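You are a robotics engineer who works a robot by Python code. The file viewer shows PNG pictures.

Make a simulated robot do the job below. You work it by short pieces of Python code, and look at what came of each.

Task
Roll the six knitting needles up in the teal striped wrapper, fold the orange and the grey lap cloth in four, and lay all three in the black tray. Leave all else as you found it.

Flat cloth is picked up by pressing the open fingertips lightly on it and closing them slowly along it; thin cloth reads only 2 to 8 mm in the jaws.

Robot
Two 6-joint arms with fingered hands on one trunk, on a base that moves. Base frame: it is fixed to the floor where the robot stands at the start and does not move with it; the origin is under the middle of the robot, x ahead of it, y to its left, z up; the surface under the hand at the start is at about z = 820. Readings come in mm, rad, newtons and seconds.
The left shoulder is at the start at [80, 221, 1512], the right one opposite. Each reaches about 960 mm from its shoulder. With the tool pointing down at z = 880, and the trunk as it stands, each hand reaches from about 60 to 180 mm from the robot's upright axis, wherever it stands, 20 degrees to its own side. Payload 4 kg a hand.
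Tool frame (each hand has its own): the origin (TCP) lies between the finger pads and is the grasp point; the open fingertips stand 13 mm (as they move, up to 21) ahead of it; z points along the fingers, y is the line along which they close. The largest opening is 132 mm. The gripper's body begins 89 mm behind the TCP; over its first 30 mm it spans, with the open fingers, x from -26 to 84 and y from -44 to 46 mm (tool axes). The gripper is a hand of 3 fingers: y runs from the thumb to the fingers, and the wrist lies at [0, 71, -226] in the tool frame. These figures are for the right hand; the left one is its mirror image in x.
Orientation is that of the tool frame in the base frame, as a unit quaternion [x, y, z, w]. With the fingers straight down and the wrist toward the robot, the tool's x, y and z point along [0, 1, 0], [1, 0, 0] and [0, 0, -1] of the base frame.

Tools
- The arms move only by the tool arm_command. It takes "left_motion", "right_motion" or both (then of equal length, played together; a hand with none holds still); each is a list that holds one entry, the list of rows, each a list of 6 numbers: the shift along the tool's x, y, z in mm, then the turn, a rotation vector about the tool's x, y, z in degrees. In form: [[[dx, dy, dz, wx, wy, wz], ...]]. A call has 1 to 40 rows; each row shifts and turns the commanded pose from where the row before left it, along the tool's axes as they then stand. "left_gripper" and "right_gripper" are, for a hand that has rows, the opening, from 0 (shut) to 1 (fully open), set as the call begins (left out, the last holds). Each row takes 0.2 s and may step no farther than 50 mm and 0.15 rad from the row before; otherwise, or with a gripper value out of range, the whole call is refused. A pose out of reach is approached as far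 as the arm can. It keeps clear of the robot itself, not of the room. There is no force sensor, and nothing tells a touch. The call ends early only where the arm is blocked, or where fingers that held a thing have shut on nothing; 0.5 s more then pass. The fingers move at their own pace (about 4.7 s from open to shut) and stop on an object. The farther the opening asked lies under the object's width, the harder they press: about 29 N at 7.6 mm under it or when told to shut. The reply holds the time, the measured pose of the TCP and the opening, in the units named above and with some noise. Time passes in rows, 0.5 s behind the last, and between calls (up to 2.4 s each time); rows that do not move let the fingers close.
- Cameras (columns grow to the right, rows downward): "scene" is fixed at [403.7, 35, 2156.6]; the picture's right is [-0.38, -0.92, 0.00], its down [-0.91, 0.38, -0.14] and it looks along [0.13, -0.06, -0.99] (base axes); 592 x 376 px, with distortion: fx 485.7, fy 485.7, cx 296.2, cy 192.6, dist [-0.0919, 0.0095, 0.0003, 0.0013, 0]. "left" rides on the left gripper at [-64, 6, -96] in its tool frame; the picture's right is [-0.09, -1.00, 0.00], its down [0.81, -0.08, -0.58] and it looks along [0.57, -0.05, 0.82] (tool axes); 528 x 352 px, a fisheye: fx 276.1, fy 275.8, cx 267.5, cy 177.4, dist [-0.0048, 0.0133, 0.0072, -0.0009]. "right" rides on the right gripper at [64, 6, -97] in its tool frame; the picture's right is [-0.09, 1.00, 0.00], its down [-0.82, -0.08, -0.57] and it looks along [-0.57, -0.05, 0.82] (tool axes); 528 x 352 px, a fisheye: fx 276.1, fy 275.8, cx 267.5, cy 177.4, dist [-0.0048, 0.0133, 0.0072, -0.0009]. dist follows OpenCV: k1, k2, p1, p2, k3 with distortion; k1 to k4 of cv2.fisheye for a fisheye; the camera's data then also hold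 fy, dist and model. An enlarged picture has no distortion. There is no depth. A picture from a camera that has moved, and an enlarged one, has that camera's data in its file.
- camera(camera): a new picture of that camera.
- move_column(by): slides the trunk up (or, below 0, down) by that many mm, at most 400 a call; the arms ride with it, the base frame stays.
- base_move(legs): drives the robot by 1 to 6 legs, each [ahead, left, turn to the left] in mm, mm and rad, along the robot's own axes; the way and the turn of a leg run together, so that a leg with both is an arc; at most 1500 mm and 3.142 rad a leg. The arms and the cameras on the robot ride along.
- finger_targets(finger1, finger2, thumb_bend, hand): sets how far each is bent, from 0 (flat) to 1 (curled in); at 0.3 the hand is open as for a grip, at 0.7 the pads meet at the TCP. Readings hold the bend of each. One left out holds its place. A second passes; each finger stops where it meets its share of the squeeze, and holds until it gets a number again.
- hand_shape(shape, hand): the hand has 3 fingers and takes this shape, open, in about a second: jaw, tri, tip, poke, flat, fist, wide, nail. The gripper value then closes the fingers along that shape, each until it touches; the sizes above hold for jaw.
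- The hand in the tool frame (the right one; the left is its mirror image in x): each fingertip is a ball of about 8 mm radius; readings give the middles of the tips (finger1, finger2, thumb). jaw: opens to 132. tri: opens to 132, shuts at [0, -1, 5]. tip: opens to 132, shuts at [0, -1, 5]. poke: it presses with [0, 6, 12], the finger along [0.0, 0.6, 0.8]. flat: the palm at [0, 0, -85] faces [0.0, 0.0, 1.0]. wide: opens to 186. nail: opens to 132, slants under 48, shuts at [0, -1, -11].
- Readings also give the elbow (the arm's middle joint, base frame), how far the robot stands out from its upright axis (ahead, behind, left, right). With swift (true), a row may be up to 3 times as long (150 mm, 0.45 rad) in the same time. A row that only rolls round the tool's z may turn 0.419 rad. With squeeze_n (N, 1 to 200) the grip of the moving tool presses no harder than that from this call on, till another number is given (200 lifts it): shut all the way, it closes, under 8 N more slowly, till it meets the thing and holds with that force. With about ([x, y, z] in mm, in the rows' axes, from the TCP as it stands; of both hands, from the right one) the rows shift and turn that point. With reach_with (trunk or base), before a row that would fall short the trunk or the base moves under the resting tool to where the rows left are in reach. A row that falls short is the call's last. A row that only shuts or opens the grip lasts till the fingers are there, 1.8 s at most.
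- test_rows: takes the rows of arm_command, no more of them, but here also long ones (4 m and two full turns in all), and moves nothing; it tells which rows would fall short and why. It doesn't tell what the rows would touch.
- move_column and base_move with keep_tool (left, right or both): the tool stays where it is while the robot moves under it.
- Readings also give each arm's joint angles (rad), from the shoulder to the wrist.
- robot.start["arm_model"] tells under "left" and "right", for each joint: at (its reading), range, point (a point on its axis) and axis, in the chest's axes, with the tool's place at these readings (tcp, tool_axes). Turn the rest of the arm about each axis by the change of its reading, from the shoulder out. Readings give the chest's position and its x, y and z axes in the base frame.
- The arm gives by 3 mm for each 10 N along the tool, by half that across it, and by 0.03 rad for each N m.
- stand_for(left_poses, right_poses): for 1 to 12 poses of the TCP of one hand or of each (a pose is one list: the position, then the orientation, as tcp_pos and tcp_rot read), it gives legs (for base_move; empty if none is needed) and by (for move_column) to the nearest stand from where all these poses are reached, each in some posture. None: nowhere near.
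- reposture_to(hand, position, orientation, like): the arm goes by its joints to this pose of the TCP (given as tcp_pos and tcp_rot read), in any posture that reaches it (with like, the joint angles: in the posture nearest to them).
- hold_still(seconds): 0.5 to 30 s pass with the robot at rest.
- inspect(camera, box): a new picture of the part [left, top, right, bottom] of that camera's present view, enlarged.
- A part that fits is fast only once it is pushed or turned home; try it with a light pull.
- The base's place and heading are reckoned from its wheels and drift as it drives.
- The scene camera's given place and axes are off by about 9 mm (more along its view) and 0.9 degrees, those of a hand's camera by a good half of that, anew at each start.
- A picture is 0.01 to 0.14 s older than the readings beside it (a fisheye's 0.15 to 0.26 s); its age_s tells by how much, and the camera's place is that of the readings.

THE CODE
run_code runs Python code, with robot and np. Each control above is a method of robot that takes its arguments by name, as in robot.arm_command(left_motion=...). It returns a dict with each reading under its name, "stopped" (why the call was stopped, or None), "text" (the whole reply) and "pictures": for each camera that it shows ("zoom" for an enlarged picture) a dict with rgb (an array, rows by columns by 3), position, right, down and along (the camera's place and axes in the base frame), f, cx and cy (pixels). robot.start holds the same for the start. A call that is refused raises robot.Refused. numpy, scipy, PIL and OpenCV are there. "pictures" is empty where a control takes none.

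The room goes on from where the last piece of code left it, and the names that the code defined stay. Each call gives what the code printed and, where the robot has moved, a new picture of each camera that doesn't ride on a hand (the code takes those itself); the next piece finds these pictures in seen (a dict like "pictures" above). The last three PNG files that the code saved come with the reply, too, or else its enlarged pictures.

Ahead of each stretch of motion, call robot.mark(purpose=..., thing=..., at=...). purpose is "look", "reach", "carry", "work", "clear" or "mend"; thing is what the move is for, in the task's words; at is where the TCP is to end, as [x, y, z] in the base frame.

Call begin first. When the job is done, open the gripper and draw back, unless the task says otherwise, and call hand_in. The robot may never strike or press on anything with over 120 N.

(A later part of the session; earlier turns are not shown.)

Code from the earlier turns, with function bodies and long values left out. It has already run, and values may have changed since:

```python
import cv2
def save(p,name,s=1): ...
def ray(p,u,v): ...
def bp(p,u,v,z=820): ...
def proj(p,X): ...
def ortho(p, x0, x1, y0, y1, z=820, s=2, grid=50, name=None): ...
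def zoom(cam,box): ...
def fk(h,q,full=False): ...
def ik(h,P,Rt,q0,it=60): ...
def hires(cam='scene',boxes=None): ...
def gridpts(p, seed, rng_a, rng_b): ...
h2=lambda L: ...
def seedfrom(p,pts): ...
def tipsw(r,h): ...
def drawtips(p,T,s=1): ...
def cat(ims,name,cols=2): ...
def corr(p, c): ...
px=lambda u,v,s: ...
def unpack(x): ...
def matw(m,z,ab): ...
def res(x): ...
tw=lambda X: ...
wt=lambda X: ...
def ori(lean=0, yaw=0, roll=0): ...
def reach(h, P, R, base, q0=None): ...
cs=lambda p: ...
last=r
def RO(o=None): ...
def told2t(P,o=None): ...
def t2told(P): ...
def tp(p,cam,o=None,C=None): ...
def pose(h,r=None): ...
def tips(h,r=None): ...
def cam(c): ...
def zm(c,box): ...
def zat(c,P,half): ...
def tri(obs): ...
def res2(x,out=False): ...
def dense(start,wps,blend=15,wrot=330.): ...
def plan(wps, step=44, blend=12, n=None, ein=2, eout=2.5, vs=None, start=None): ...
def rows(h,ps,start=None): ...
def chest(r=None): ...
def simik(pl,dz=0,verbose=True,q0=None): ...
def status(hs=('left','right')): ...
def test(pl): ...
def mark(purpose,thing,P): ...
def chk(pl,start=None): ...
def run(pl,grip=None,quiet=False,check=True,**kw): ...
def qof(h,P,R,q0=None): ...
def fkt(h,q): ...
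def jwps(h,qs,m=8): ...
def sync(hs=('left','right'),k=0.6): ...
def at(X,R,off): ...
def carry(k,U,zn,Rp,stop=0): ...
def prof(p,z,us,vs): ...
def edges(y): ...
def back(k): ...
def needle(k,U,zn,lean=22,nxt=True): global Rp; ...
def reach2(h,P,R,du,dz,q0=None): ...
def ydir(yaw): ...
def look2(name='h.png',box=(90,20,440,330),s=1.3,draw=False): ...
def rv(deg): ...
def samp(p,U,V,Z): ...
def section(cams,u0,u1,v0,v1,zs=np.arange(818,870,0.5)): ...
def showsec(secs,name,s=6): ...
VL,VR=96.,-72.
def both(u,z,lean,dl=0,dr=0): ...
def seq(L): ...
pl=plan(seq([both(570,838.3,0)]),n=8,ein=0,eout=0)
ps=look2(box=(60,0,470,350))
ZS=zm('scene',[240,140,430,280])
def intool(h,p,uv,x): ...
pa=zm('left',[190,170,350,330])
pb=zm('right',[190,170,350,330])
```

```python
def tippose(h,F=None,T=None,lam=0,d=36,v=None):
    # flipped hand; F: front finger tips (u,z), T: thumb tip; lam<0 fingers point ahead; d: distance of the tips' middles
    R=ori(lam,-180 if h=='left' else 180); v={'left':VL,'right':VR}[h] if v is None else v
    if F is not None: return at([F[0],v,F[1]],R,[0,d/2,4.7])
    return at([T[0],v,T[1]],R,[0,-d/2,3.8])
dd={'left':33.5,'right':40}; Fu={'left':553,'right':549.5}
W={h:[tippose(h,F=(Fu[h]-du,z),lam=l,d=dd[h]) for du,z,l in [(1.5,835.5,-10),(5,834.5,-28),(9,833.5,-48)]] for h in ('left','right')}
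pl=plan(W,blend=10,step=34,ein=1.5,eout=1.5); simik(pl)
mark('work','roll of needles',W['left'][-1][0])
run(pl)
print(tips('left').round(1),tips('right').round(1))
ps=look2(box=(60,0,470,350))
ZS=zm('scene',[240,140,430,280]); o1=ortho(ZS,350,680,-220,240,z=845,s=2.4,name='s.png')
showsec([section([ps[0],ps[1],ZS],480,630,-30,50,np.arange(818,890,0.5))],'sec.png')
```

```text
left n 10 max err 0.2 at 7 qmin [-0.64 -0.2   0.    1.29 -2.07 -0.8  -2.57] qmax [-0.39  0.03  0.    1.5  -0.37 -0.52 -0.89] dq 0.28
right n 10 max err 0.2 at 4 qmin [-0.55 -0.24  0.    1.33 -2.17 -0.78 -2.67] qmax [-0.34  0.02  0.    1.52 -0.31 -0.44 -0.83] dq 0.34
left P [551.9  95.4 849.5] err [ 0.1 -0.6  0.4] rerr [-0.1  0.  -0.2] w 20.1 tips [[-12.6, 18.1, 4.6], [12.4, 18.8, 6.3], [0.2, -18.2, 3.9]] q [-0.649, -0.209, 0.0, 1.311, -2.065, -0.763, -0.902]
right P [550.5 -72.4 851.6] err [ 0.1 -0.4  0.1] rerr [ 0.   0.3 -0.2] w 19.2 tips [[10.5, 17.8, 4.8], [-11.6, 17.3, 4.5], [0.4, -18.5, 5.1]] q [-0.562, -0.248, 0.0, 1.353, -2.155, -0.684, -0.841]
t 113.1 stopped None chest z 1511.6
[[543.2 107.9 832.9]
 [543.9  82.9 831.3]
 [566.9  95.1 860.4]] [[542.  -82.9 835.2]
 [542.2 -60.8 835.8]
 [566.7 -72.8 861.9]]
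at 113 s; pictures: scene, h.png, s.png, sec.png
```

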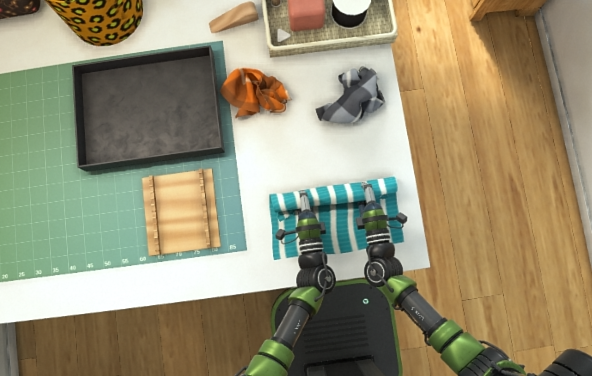

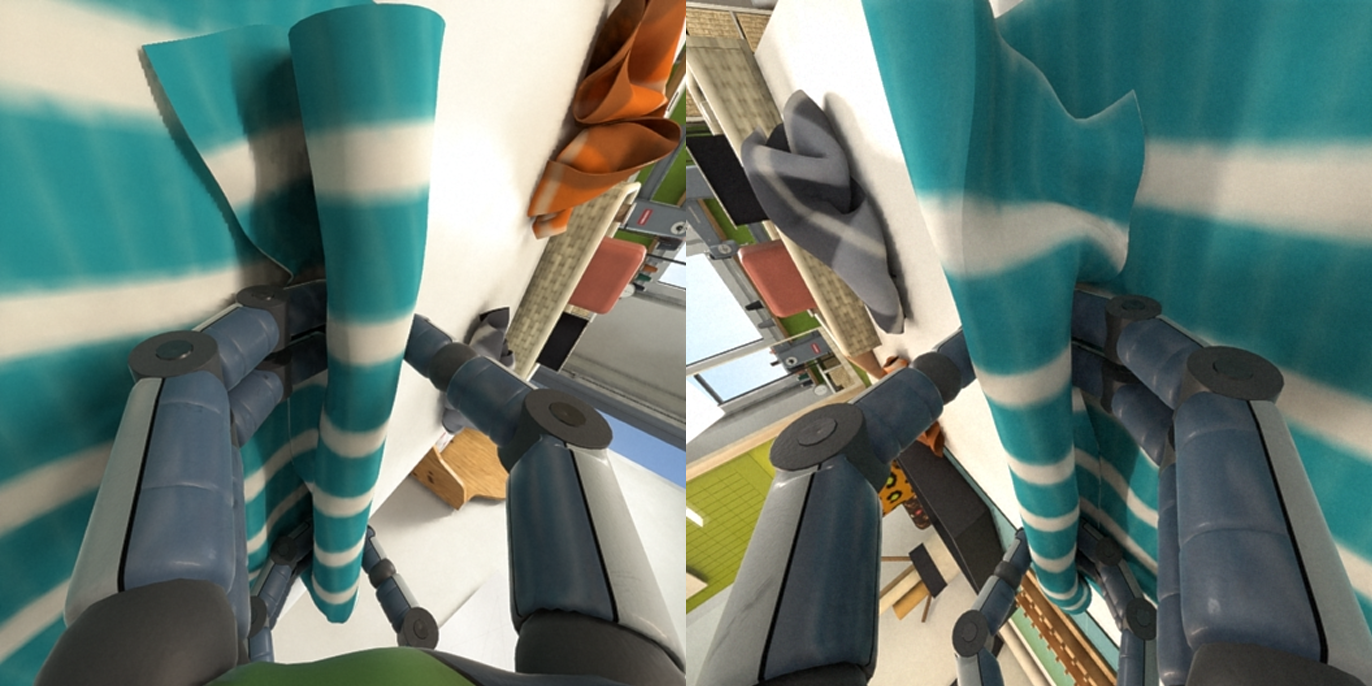

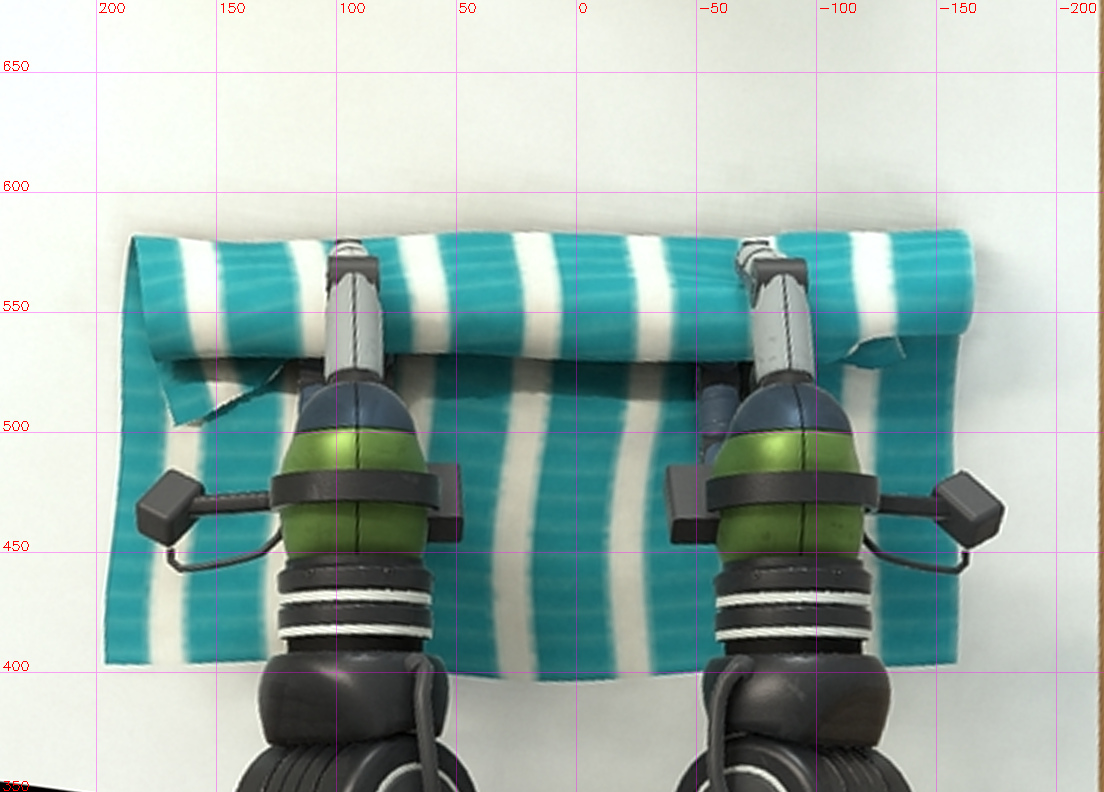

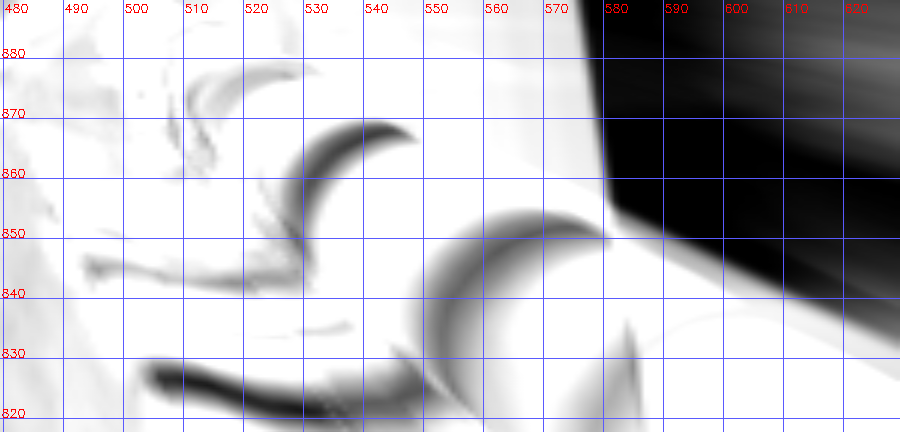

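```python
steps=[(564,861,-41,42),(558,859.5,-33,47.6),(551,856.5,-25,53),(543,855,-20,59),(535,854.5,-17,64.5),(528,854,-15,70),(524,854,-15,71.5)]
pl={h:[tippose(h,T=(u,z),lam=l,d=d) for u,z,l,d in steps] for h in ('left','right')}
simik(pl); print(np.array(rows('left',pl['left'])).round(1))
mark('work','roll of needles',pl['left'][-1][0])
run(pl,{'left':55,'right':55})
print(tips('left').round(1),tips('right').round(1))
def view(u0=460,u1=610):
    global ps,ZS
    ps=look2(box=(60,0,470,350))
    ZS=zm('scene',[240,140,430,280]); o1=ortho(ZS,330,660,-220,240,z=845,s=2.4,name='s.png')
    showsec([section([ps[0],ps[1],ZS],u0,u1,-20,40,np.arange(818,880,0.5))],'sec.png')
view()
```

```text
left n 7 max err 0.2 at 2 qmin [-0.62 -0.26  0.    1.41 -1.83 -0.7  -2.14] qmax [-0.57 -0.22  0.    1.67 -0.77 -0.58 -1.13] dq 0.36
right n 7 max err 0.1 at 3 qmin [-0.54 -0.29  0.    1.43 -1.92 -0.63 -2.25] qmax [-0.49 -0.25  0.    1.7  -0.7  -0.48 -1.08] dq 0.43
[[-0.   3.3 -5.2 -7.   0.   0. ]
 [-0.   7.6 -6.1 -8.  -0.  -0. ]
 [-0.   9.4 -4.9 -8.   0.   0. ]
 [-0.  10.4 -4.6 -5.   0.   0. ]
 [-0.  10.2 -3.9 -3.  -0.  -0. ]
 [-0.   9.4 -2.8 -2.   0.   0. ]
 [-0.   4.6 -1.   0.   0.   0. ]]
left P [488.8  95.9 848.6] err [ 0.4 -0.1  0.2] rerr [ 0.  -0.   0.1] w 54.9 tips [[-12.3, 36.0, 5.1], [11.8, 35.6, 5.0], [-0.5, -36.3, 4.6]] q [-0.592, -0.272, 0.0, 1.684, -0.792, -0.71, -2.11]
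right P [488.5 -71.9 848.9] err [0.  0.1 0.5] rerr [-0.   0.1  0.2] w 54.9 tips [[11.8, 36.0, 4.3], [-12.2, 35.7, 5.0], [-0.8, -36.8, 5.5]] q [-0.506, -0.302, 0.0, 1.71, -0.71, -0.635, -2.236]
t 115.4 stopped None chest z 1511.6
[[455.4 108.2 834.4]
 [455.8  84.1 834.5]
 [525.1  96.4 853.6]] [[454.8 -83.8 835.5]
 [455.2 -59.8 834.9]
 [525.5 -70.9 853. ]]
at 115 s; pictures: scene, h.png, s.png, sec.png
```

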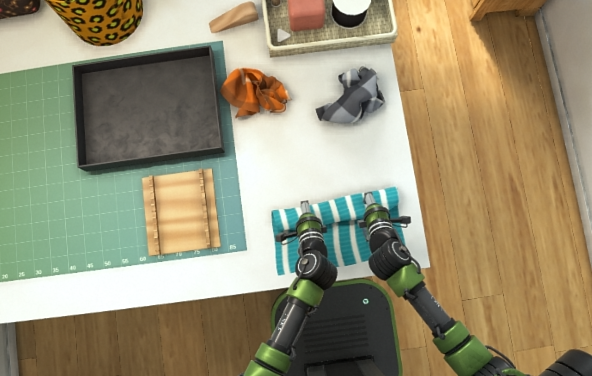

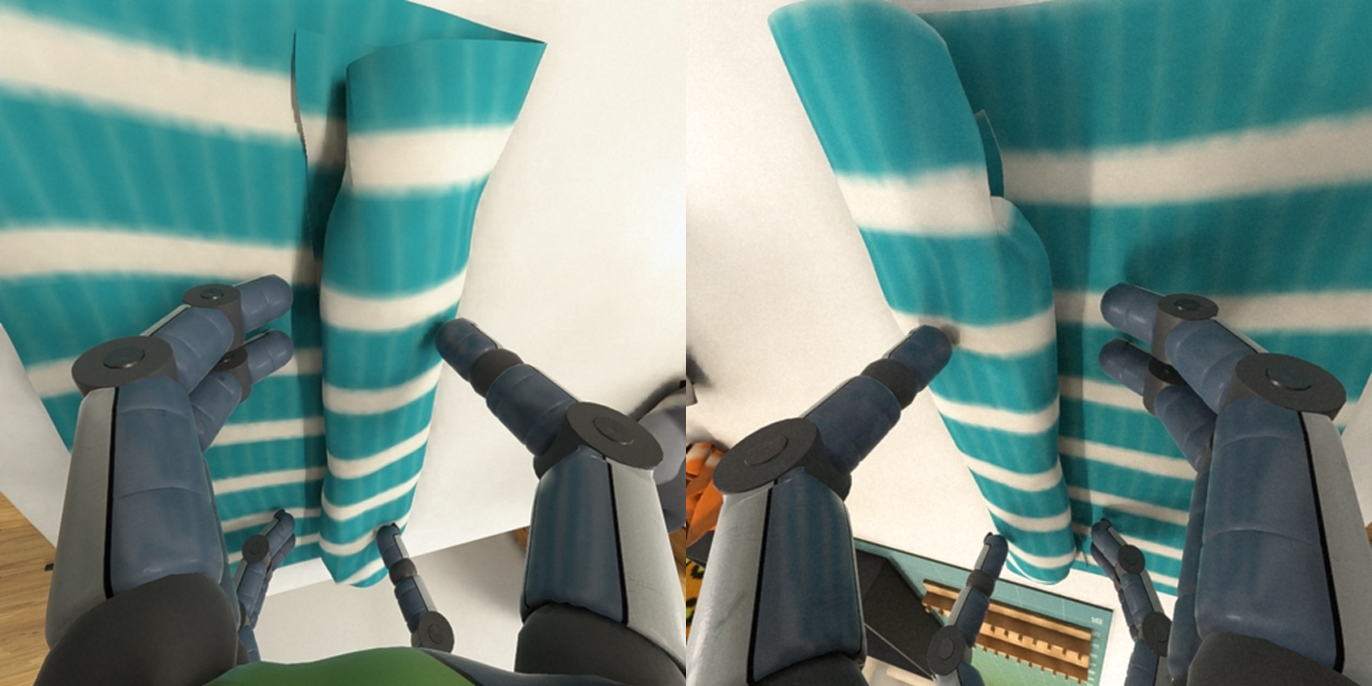

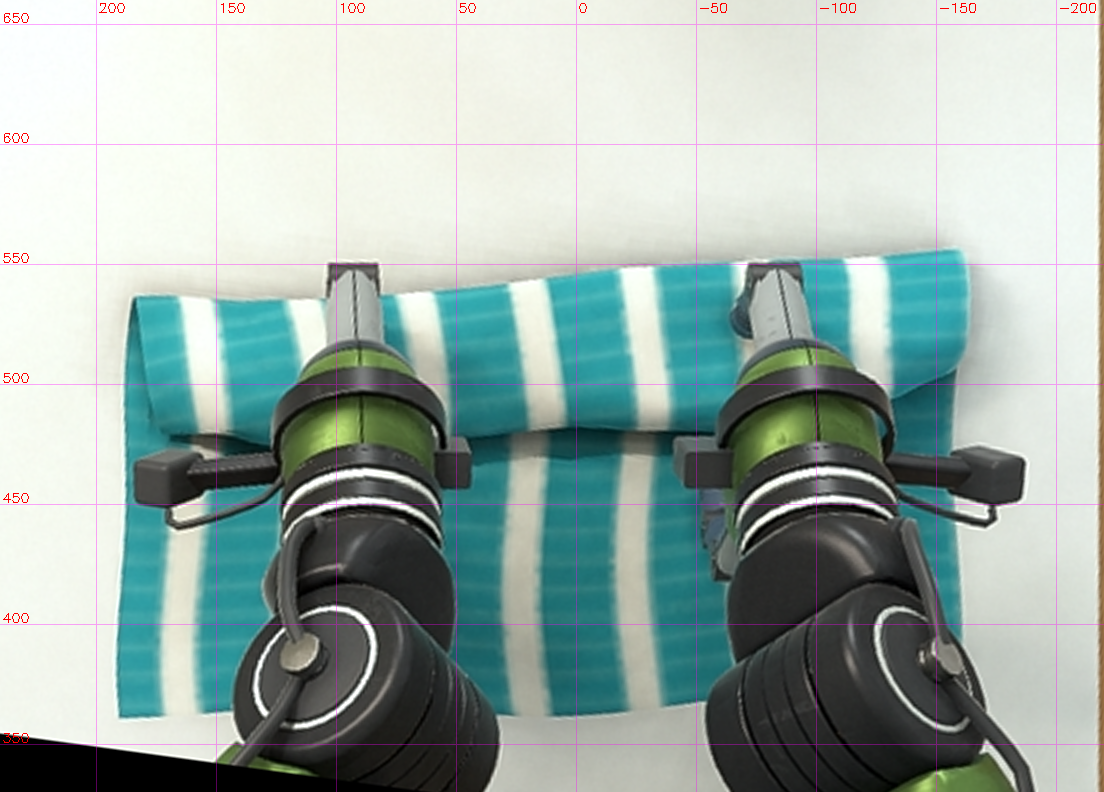

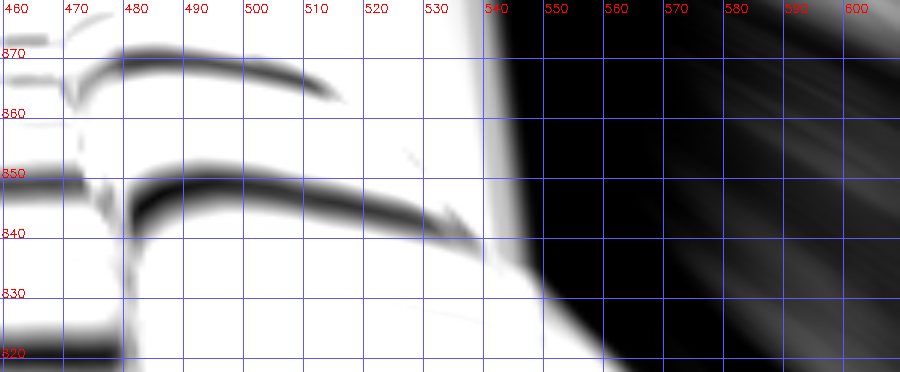

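```python
steps=[(523,850.5,-12),(518,848,-9),(510,848,-8),(501,848.5,-8),(493,849,-8),(488,849,-8)]
pl={h:[tippose(h,T=(u,z),lam=l,d=71.5) for u,z,l in steps] for h in ('left','right')}
mark('work','roll of needles',pl['left'][-1][0])
run(pl)
print(tips('left').round(1),tips('right').round(1))
view(430,580)
```

```text
left P [452.1  95.8 848.3] err [ 0.  -0.2  0.5] rerr [-0.1  0.1  0.1] w 55.5 tips [[-12.3, 36.0, 5.1], [11.8, 35.6, 5.0], [0.1, -37.2, 4.2]] q [-0.616, -0.305, 0.0, 1.751, -0.637, -0.822, -2.222]
right P [452.  -72.2 848.3] err [-0.1 -0.2  0.5] rerr [ 0.   0.1 -0.1] w 55.5 tips [[11.8, 36.0, 4.3], [-12.2, 35.7, 5.0], [0.6, -37.1, 4.4]] q [-0.531, -0.337, 0.0, 1.775, -0.569, -0.757, -2.339]
t 117.3 stopped None chest z 1511.6
[[417.1 108.  838.3]
 [417.6  83.9 838.5]
 [489.5  95.7 849.2]] [[416.9 -83.9 839.1]
 [417.4 -59.9 838.4]
 [489.4 -72.8 849.1]]
at 117 s; pictures: scene, h.png, s.png, sec.png
```

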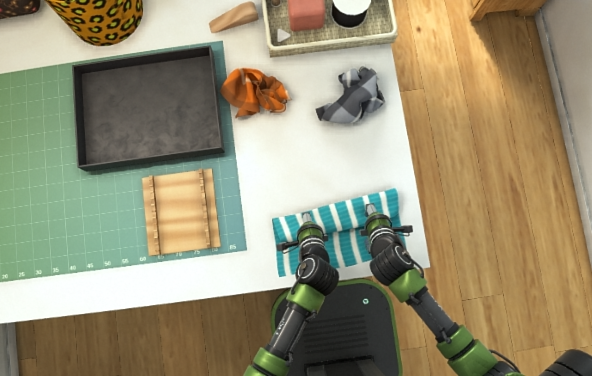

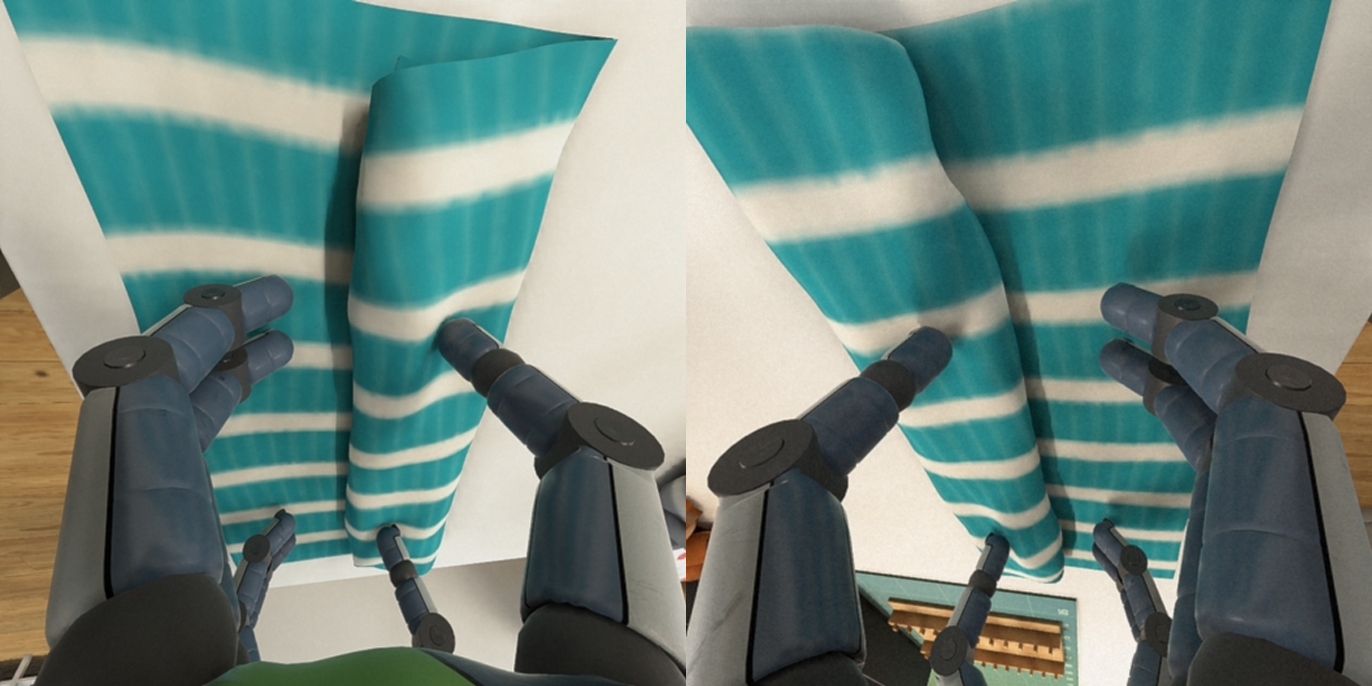

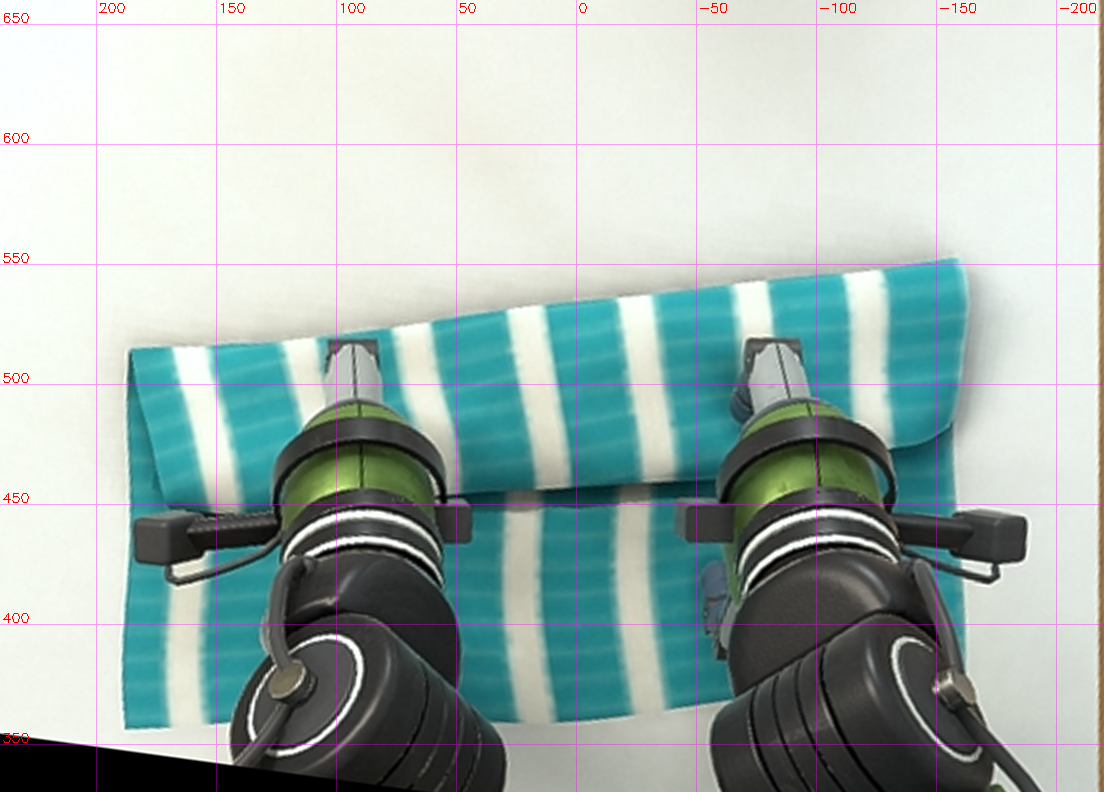

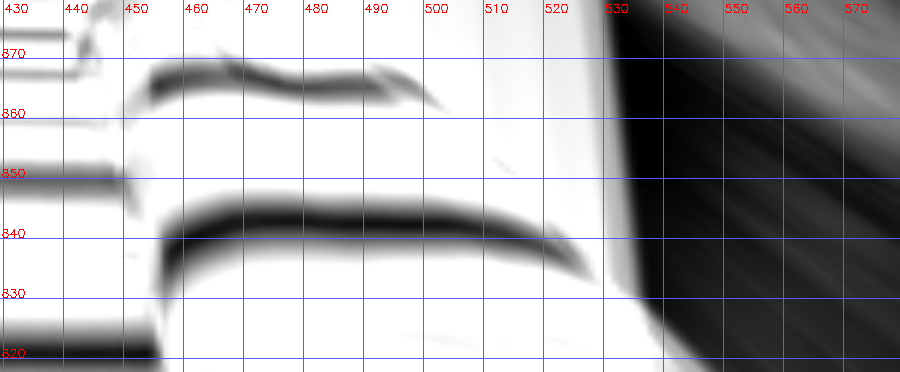

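```python
W={'left':[(np.array([455,96,868.]),ori(-8,-180)),(np.array([478,70,876.]),ori(-3,-180)),(np.array([490,46,866.]),ori(1,-180)),(np.array([490,45,836.3]),ori(1,-180))],
   'right':[tippose('right',F=(413,840),lam=-20,d=71.5),tippose('right',F=(408,838),lam=-27,d=71.5),tippose('right',F=(406,833),lam=-28,d=71.5),tippose('right',F=(406,829),lam=-28,d=71.5)]}
pl=plan(W,blend=6,step=24,vs=[1,1,1,0.7]); simik(pl)
mark('reach','roll of needles',W['left'][-1][0])
run(pl,{'left':85})
print(tips('left').round(1),tips('right').round(1))
ps=look2(box=(60,0,470,350))
```

```text
left n 10 max err 0.2 at 8 qmin [-0.61 -0.3   0.    1.53 -0.63 -1.01 -2.4 ] qmax [-0.59 -0.07  0.    1.8  -0.44 -0.82 -2.24] dq 0.08
right n 10 max err 0.1 at 0 qmin [-0.75 -0.46  0.    1.71 -1.34 -0.74 -2.32] qmax [-0.53 -0.34  0.    1.78 -0.59 -0.66 -1.53] dq 0.18
left P [490.   44.7 836.5] err [-0.  -0.3  0.2] rerr [-0.  -0.1  0.2] w 85.8 tips [[-12.6, 49.6, 5.0], [12.2, 50.9, 5.3], [-0.2, -51.3, 3.5]] q [-0.614, -0.075, 0.0, 1.548, -0.473, -0.946, -2.339]
right P [435.7 -72.8 850.8] err [ 0.3 -0.8  0.9] rerr [ 0.  -0.  -0.1] w 55.2 tips [[11.8, 36.0, 4.3], [-12.2, 35.7, 5.0], [0.6, -37.6, 4.9]] q [-0.763, -0.468, 0.0, 1.721, -1.346, -0.71, -1.524]
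t 119.8 stopped None chest z 1511.6
[[440.3  57.1 832.3]
 [439.   32.3 832. ]
 [541.2  45.1 832.2]] [[405.9 -84.5 830.1]
 [406.5 -60.5 829.6]
 [471.2 -73.5 864.1]]
at 120 s; pictures: scene, h.png
```

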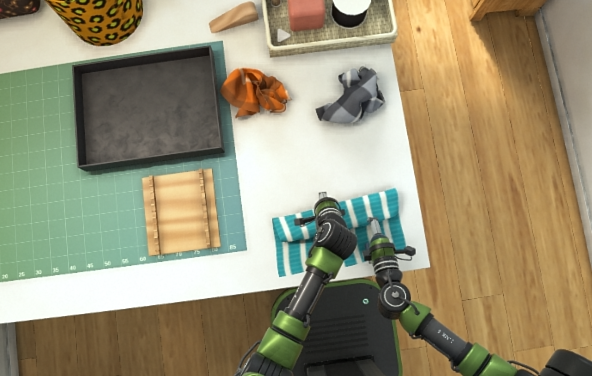

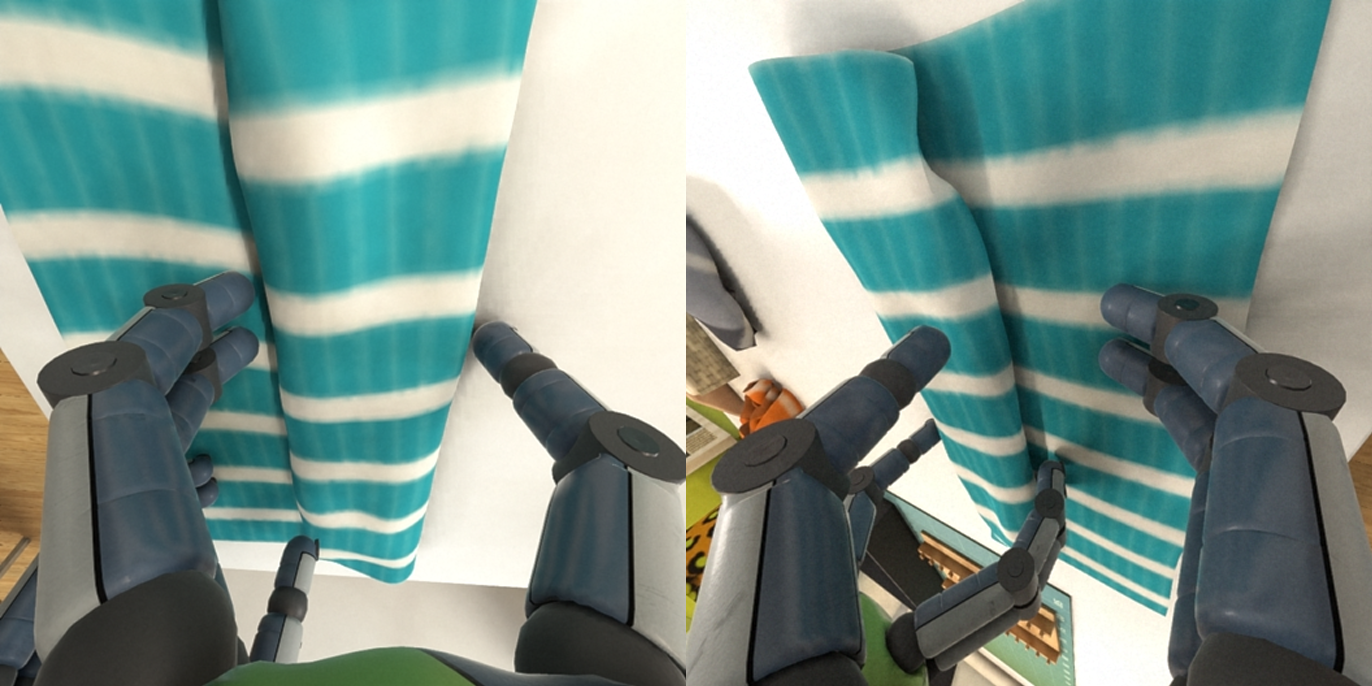

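```python
R=ori(1,-180)
pl=plan({'left':[(np.array([522,45,836.5]),R)]},n=10,ein=0,eout=0); pl['left']+=[pl['left'][-1]]
mark('work','roll of needles',(522,45,836.5))
run(pl,{'left':28},squeeze_n=12)
print(tips('left').round(1))
view(440,590)
```

```text
left P [521.7  44.4 837.7] err [-0.3 -0.6  1.2] rerr [-0.1 -0.   0.2] w 23.7 tips [[-12.0, 19.6, 5.2], [12.3, 19.2, 4.4], [0.8, -19.6, 4.7]] q [-0.564, -0.003, 0.0, 1.475, -0.443, -0.923, -2.393]
t 122.2 stopped None chest z 1511.6
[[502.   56.3 832.8]
 [502.5  32.  833.7]
 [541.3  43.6 832.7]]
at 124 s; pictures: scene, h.png, s.png, sec.png
```

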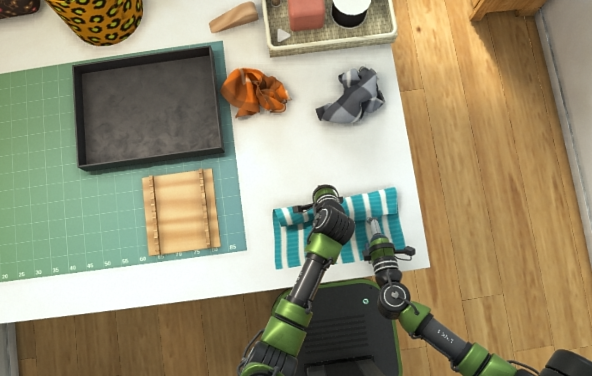

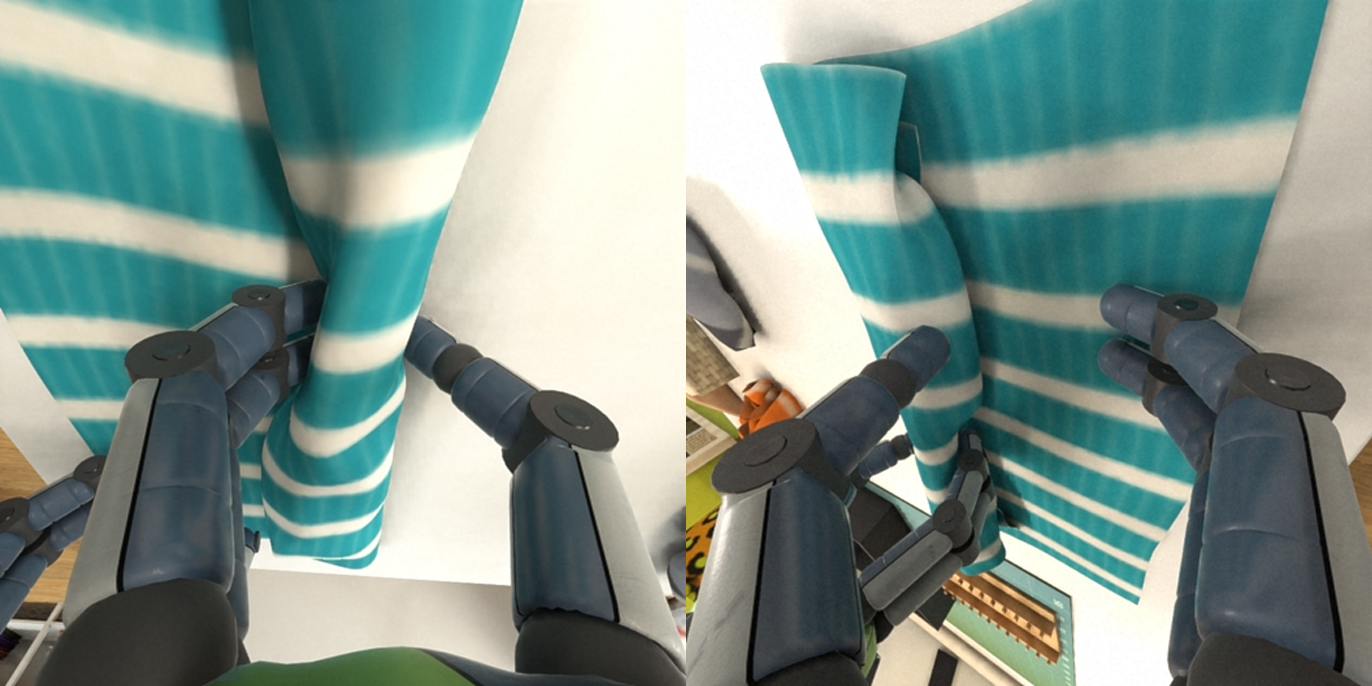

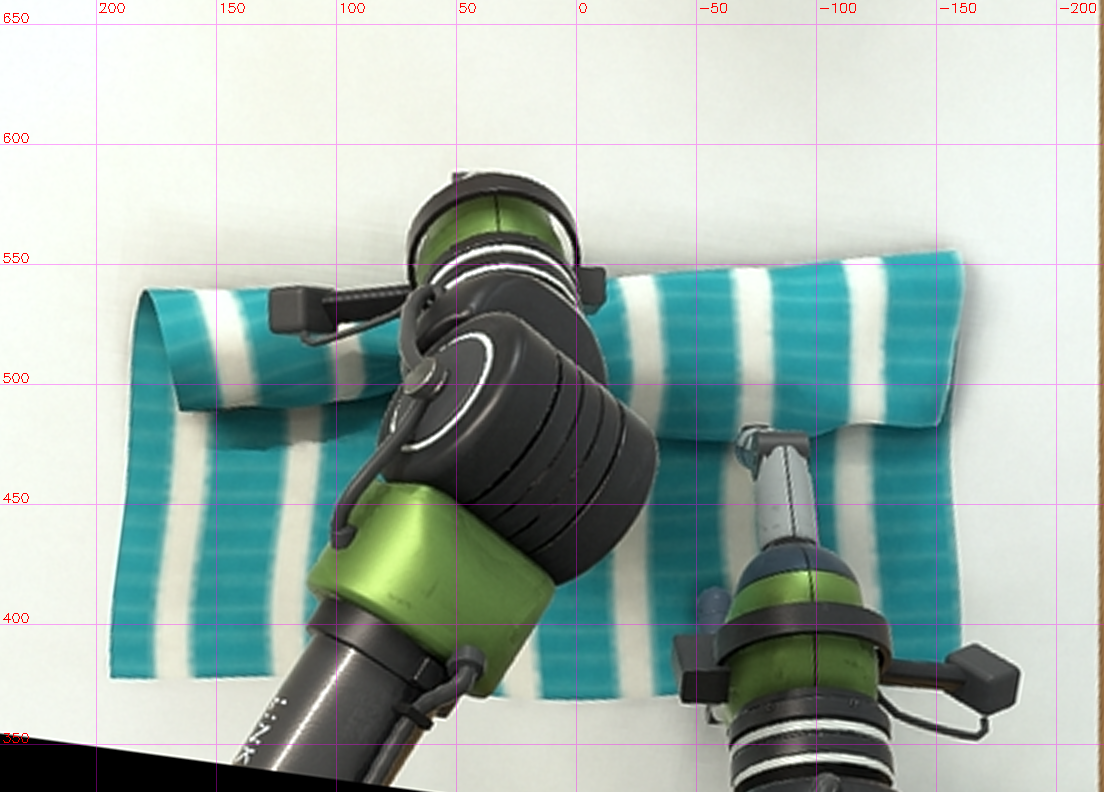

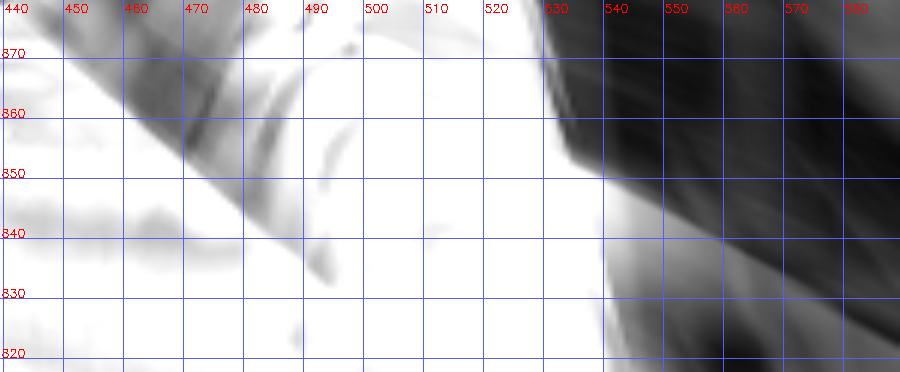

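```python
VL=45.
W={'right':[tippose('right',F=(409,842),lam=-28,d=71.5),(np.array([478,-74,880.]),ori(-14,180)),(np.array([513,-74,868.]),ori(0,180)),(np.array([514,-74,836.5]),ori(1,180))]}
pl=plan(W,blend=7,step=30,vs=[0.7,1,1,0.6]); simik(pl)
mark('reach','roll of needles',W['right'][-1][0])
run(pl,{'right':82}); VR=-74.
pl=plan({'right':[(np.array([524,VR,836.5]),ori(1,180))]},n=9,ein=0,eout=0); pl['right']+=[pl['right'][-1]]*2
mark('work','roll of needles',(524,VR,836.5))
run(pl,{'right':28},squeeze_n=12)
print(tips('left').round(1),tips('right').round(1))
view(460,590)
```

```text
right n 11 max err 0.2 at 0 qmin [-0.75 -0.46  0.    1.57 -1.33 -0.91 -2.66] qmax [-0.38 -0.1   0.    1.82 -0.3  -0.65 -1.55] dq 0.26
right P [514.3 -74.5 836.7] err [ 0.3 -0.5  0.2] rerr [ 0. -0.  0.] w 82.8 tips [[11.5, 48.7, 5.0], [-11.8, 47.8, 5.2], [0.1, -50.3, 4.9]] q [-0.377, -0.113, 0.0, 1.588, -0.304, -0.85, -2.646]
t 126.6 stopped None chest z 1511.6
right P [523.9 -73.6 838. ] err [-0.1  0.4  1.5] rerr [0.2 0.2 0. ] w 25.2 tips [[12.3, 20.3, 5.0], [-11.6, 20.8, 4.7], [0.4, -19.8, 4.0]] q [-0.368, -0.087, 0.0, 1.567, -0.293, -0.853, -2.662]
t 128.9 stopped None chest z 1511.6
[[504.2  56.3 832.4]
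 [503.5  32.2 832.6]
 [543.7  44.9 832.6]] [[503.5 -85.9 833.4]
 [503.  -62.  833.8]
 [543.6 -74.  833.6]]
at 131 s; pictures: scene, h.png, s.png, sec.png
```

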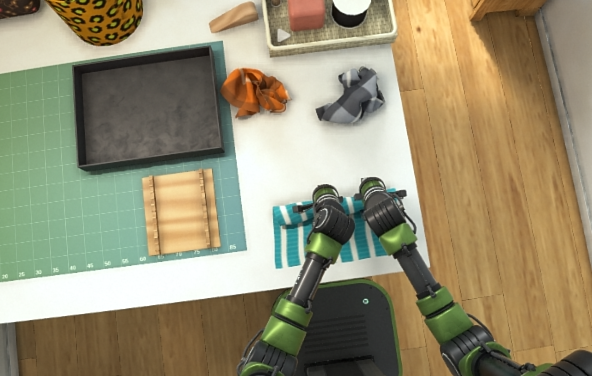

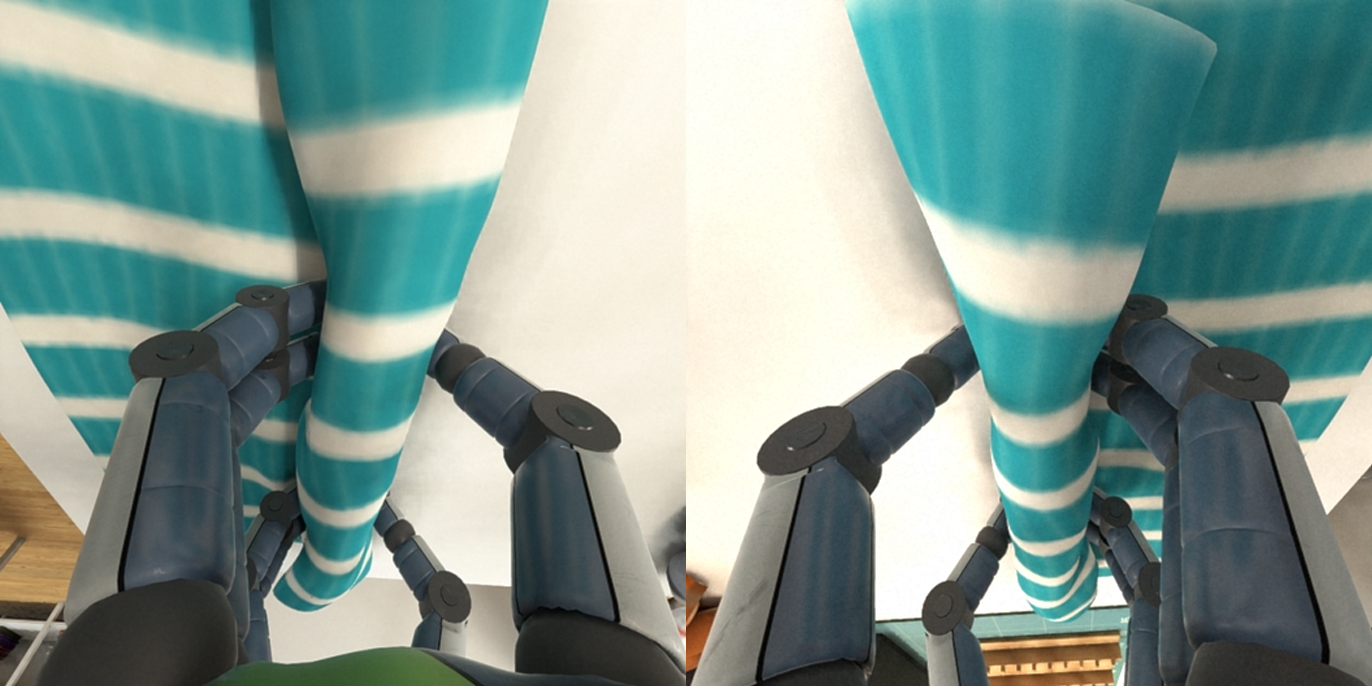

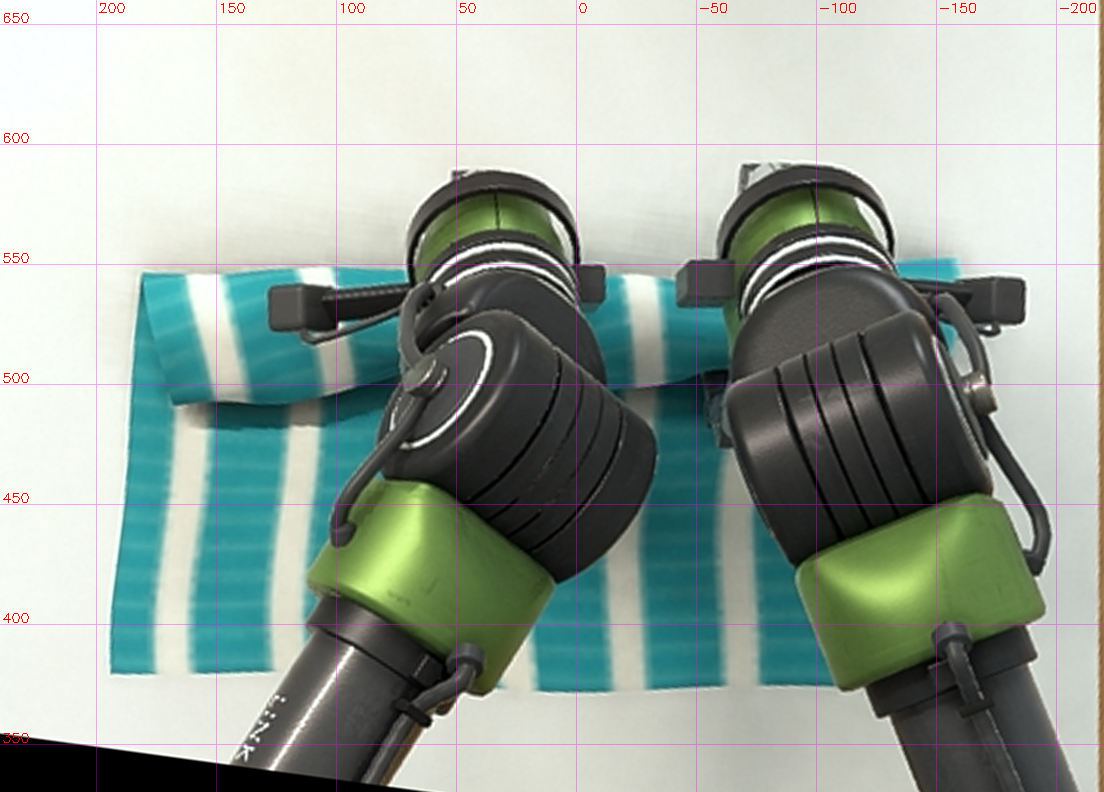

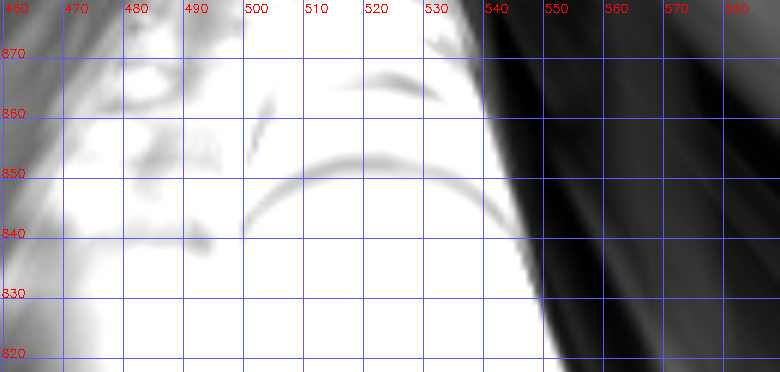

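```python
def hp(h,C,lam,dz=-6,dy=0,v=None):
    R=ori(lam,-180 if h=='left' else 180); v={'left':VL,'right':VR}[h] if v is None else v
    return at([C[0],v,C[1]],R,[0,dy,dz])
for h in ('left','right'):
    for v in ((45,65) if h=='left' else (-74,-55)):
        q=np.array(last[h+'_joint angles']); o=[]
        for lam in (20,40,45):
            q,e=qof(h,*hp(h,(560,865),lam,v=v),q); o.append((lam,q.round(2).tolist(),round(e)))
        print(h,v,o)
W={h:[hp(h,(528,851),-8),hp(h,(543,860),-28),hp(h,(560,865),-50)] for h in ('left','right')}
pl=plan(W,blend=10,step=36,ein=1.5,eout=1.5); simik(pl)
mark('work','roll of needles',W['left'][-1][0])
run(pl); sync(k=0.3)
print(tips('left').round(1),tips('right').round(1))
def view(u0=490,u1=620):
    global ps,ZS
    ps=look2(box=(60,0,470,350))
    ZS=zm('scene',[240,140,430,280]); o1=ortho(ZS,350,660,-220,240,z=860,s=2.4,name='s.png')
    showsec([section([ps[0],ps[1]],u0,u1,VR+30,VL-30,np.arange(818,905,0.5))],'sec.png')
view()
```

```text
left 45 [(20, [-0.43, 0.28, 0.0, 1.21, -0.16, -1.17, -2.67], 0), (40, [-0.37, 0.56, 0.0, 0.7, 0.0, -1.27, -2.76], 0), (45, [-0.36, 0.72, 0.0, 0.4, 0.03, -1.2, -2.79], 0)]
left 65 [(20, [-0.39, 0.25, 0.0, 1.25, -0.14, -1.18, -2.71], 0), (40, [-0.33, 0.53, 0.0, 0.76, 0.0, -1.3, -2.8], 0), (45, [-0.32, 0.65, 0.0, 0.52, 0.03, -1.26, -2.82], 0)]
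right -74 [(20, [-0.28, 0.2, 0.0, 1.31, -0.1, -1.18, -2.85], 0), (40, [-0.24, 0.47, 0.0, 0.86, 0.0, -1.34, -2.91], 0), (45, [-0.23, 0.57, 0.0, 0.67, 0.02, -1.33, -2.92], 0)]
right -55 [(20, [-0.32, 0.22, 0.0, 1.29, -0.11, -1.18, -2.81], 0), (40, [-0.28, 0.49, 0.0, 0.83, 0.0, -1.32, -2.88], 0), (45, [-0.27, 0.6, 0.0, 0.62, 0.02, -1.3, -2.89], 0)]
left n 10 max err 0.1 at 7 qmin [-0.76 -0.14  0.    1.22 -1.99 -0.89 -2.37] qmax [-0.57 -0.01  0.    1.51 -0.47 -0.68 -0.96] dq 0.22
right n 10 max err 0.2 at 4 qmin [-0.53 -0.25  0.    1.33 -2.23 -0.81 -2.63] qmax [-0.37 -0.09  0.    1.61 -0.33 -0.45 -0.79] dq 0.34
left P [565.2  44.7 861.3] err [ 0.6 -0.3  0.2] rerr [-0.3  0.1 -0.2] w 22.5 tips [[-11.8, 18.4, 4.6], [12.3, 19.2, 4.4], [-0.2, -20.5, 4.4]] q [-0.766, -0.113, 0.0, 1.237, -1.988, -0.867, -0.963]
right P [565.  -73.7 861.2] err [0.4 0.3 0.1] rerr [-0.1 -0.1 -0. ] w 24.9 tips [[12.3, 19.0, 4.6], [-11.6, 20.8, 4.7], [0.3, -21.2, 4.0]] q [-0.532, -0.229, 0.0, 1.34, -2.229, -0.682, -0.789]
t 133.7 stopped None chest z 1511.6
[[556.9  56.4 844.2]
 [556.1  32.3 843.8]
 [581.8  44.9 874.1]] [[556.3 -86.  843.7]
 [555.2 -62.1 842.2]
 [581.6 -74.  874.9]]
at 134 s; pictures: scene, h.png, s.png, sec.png
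```

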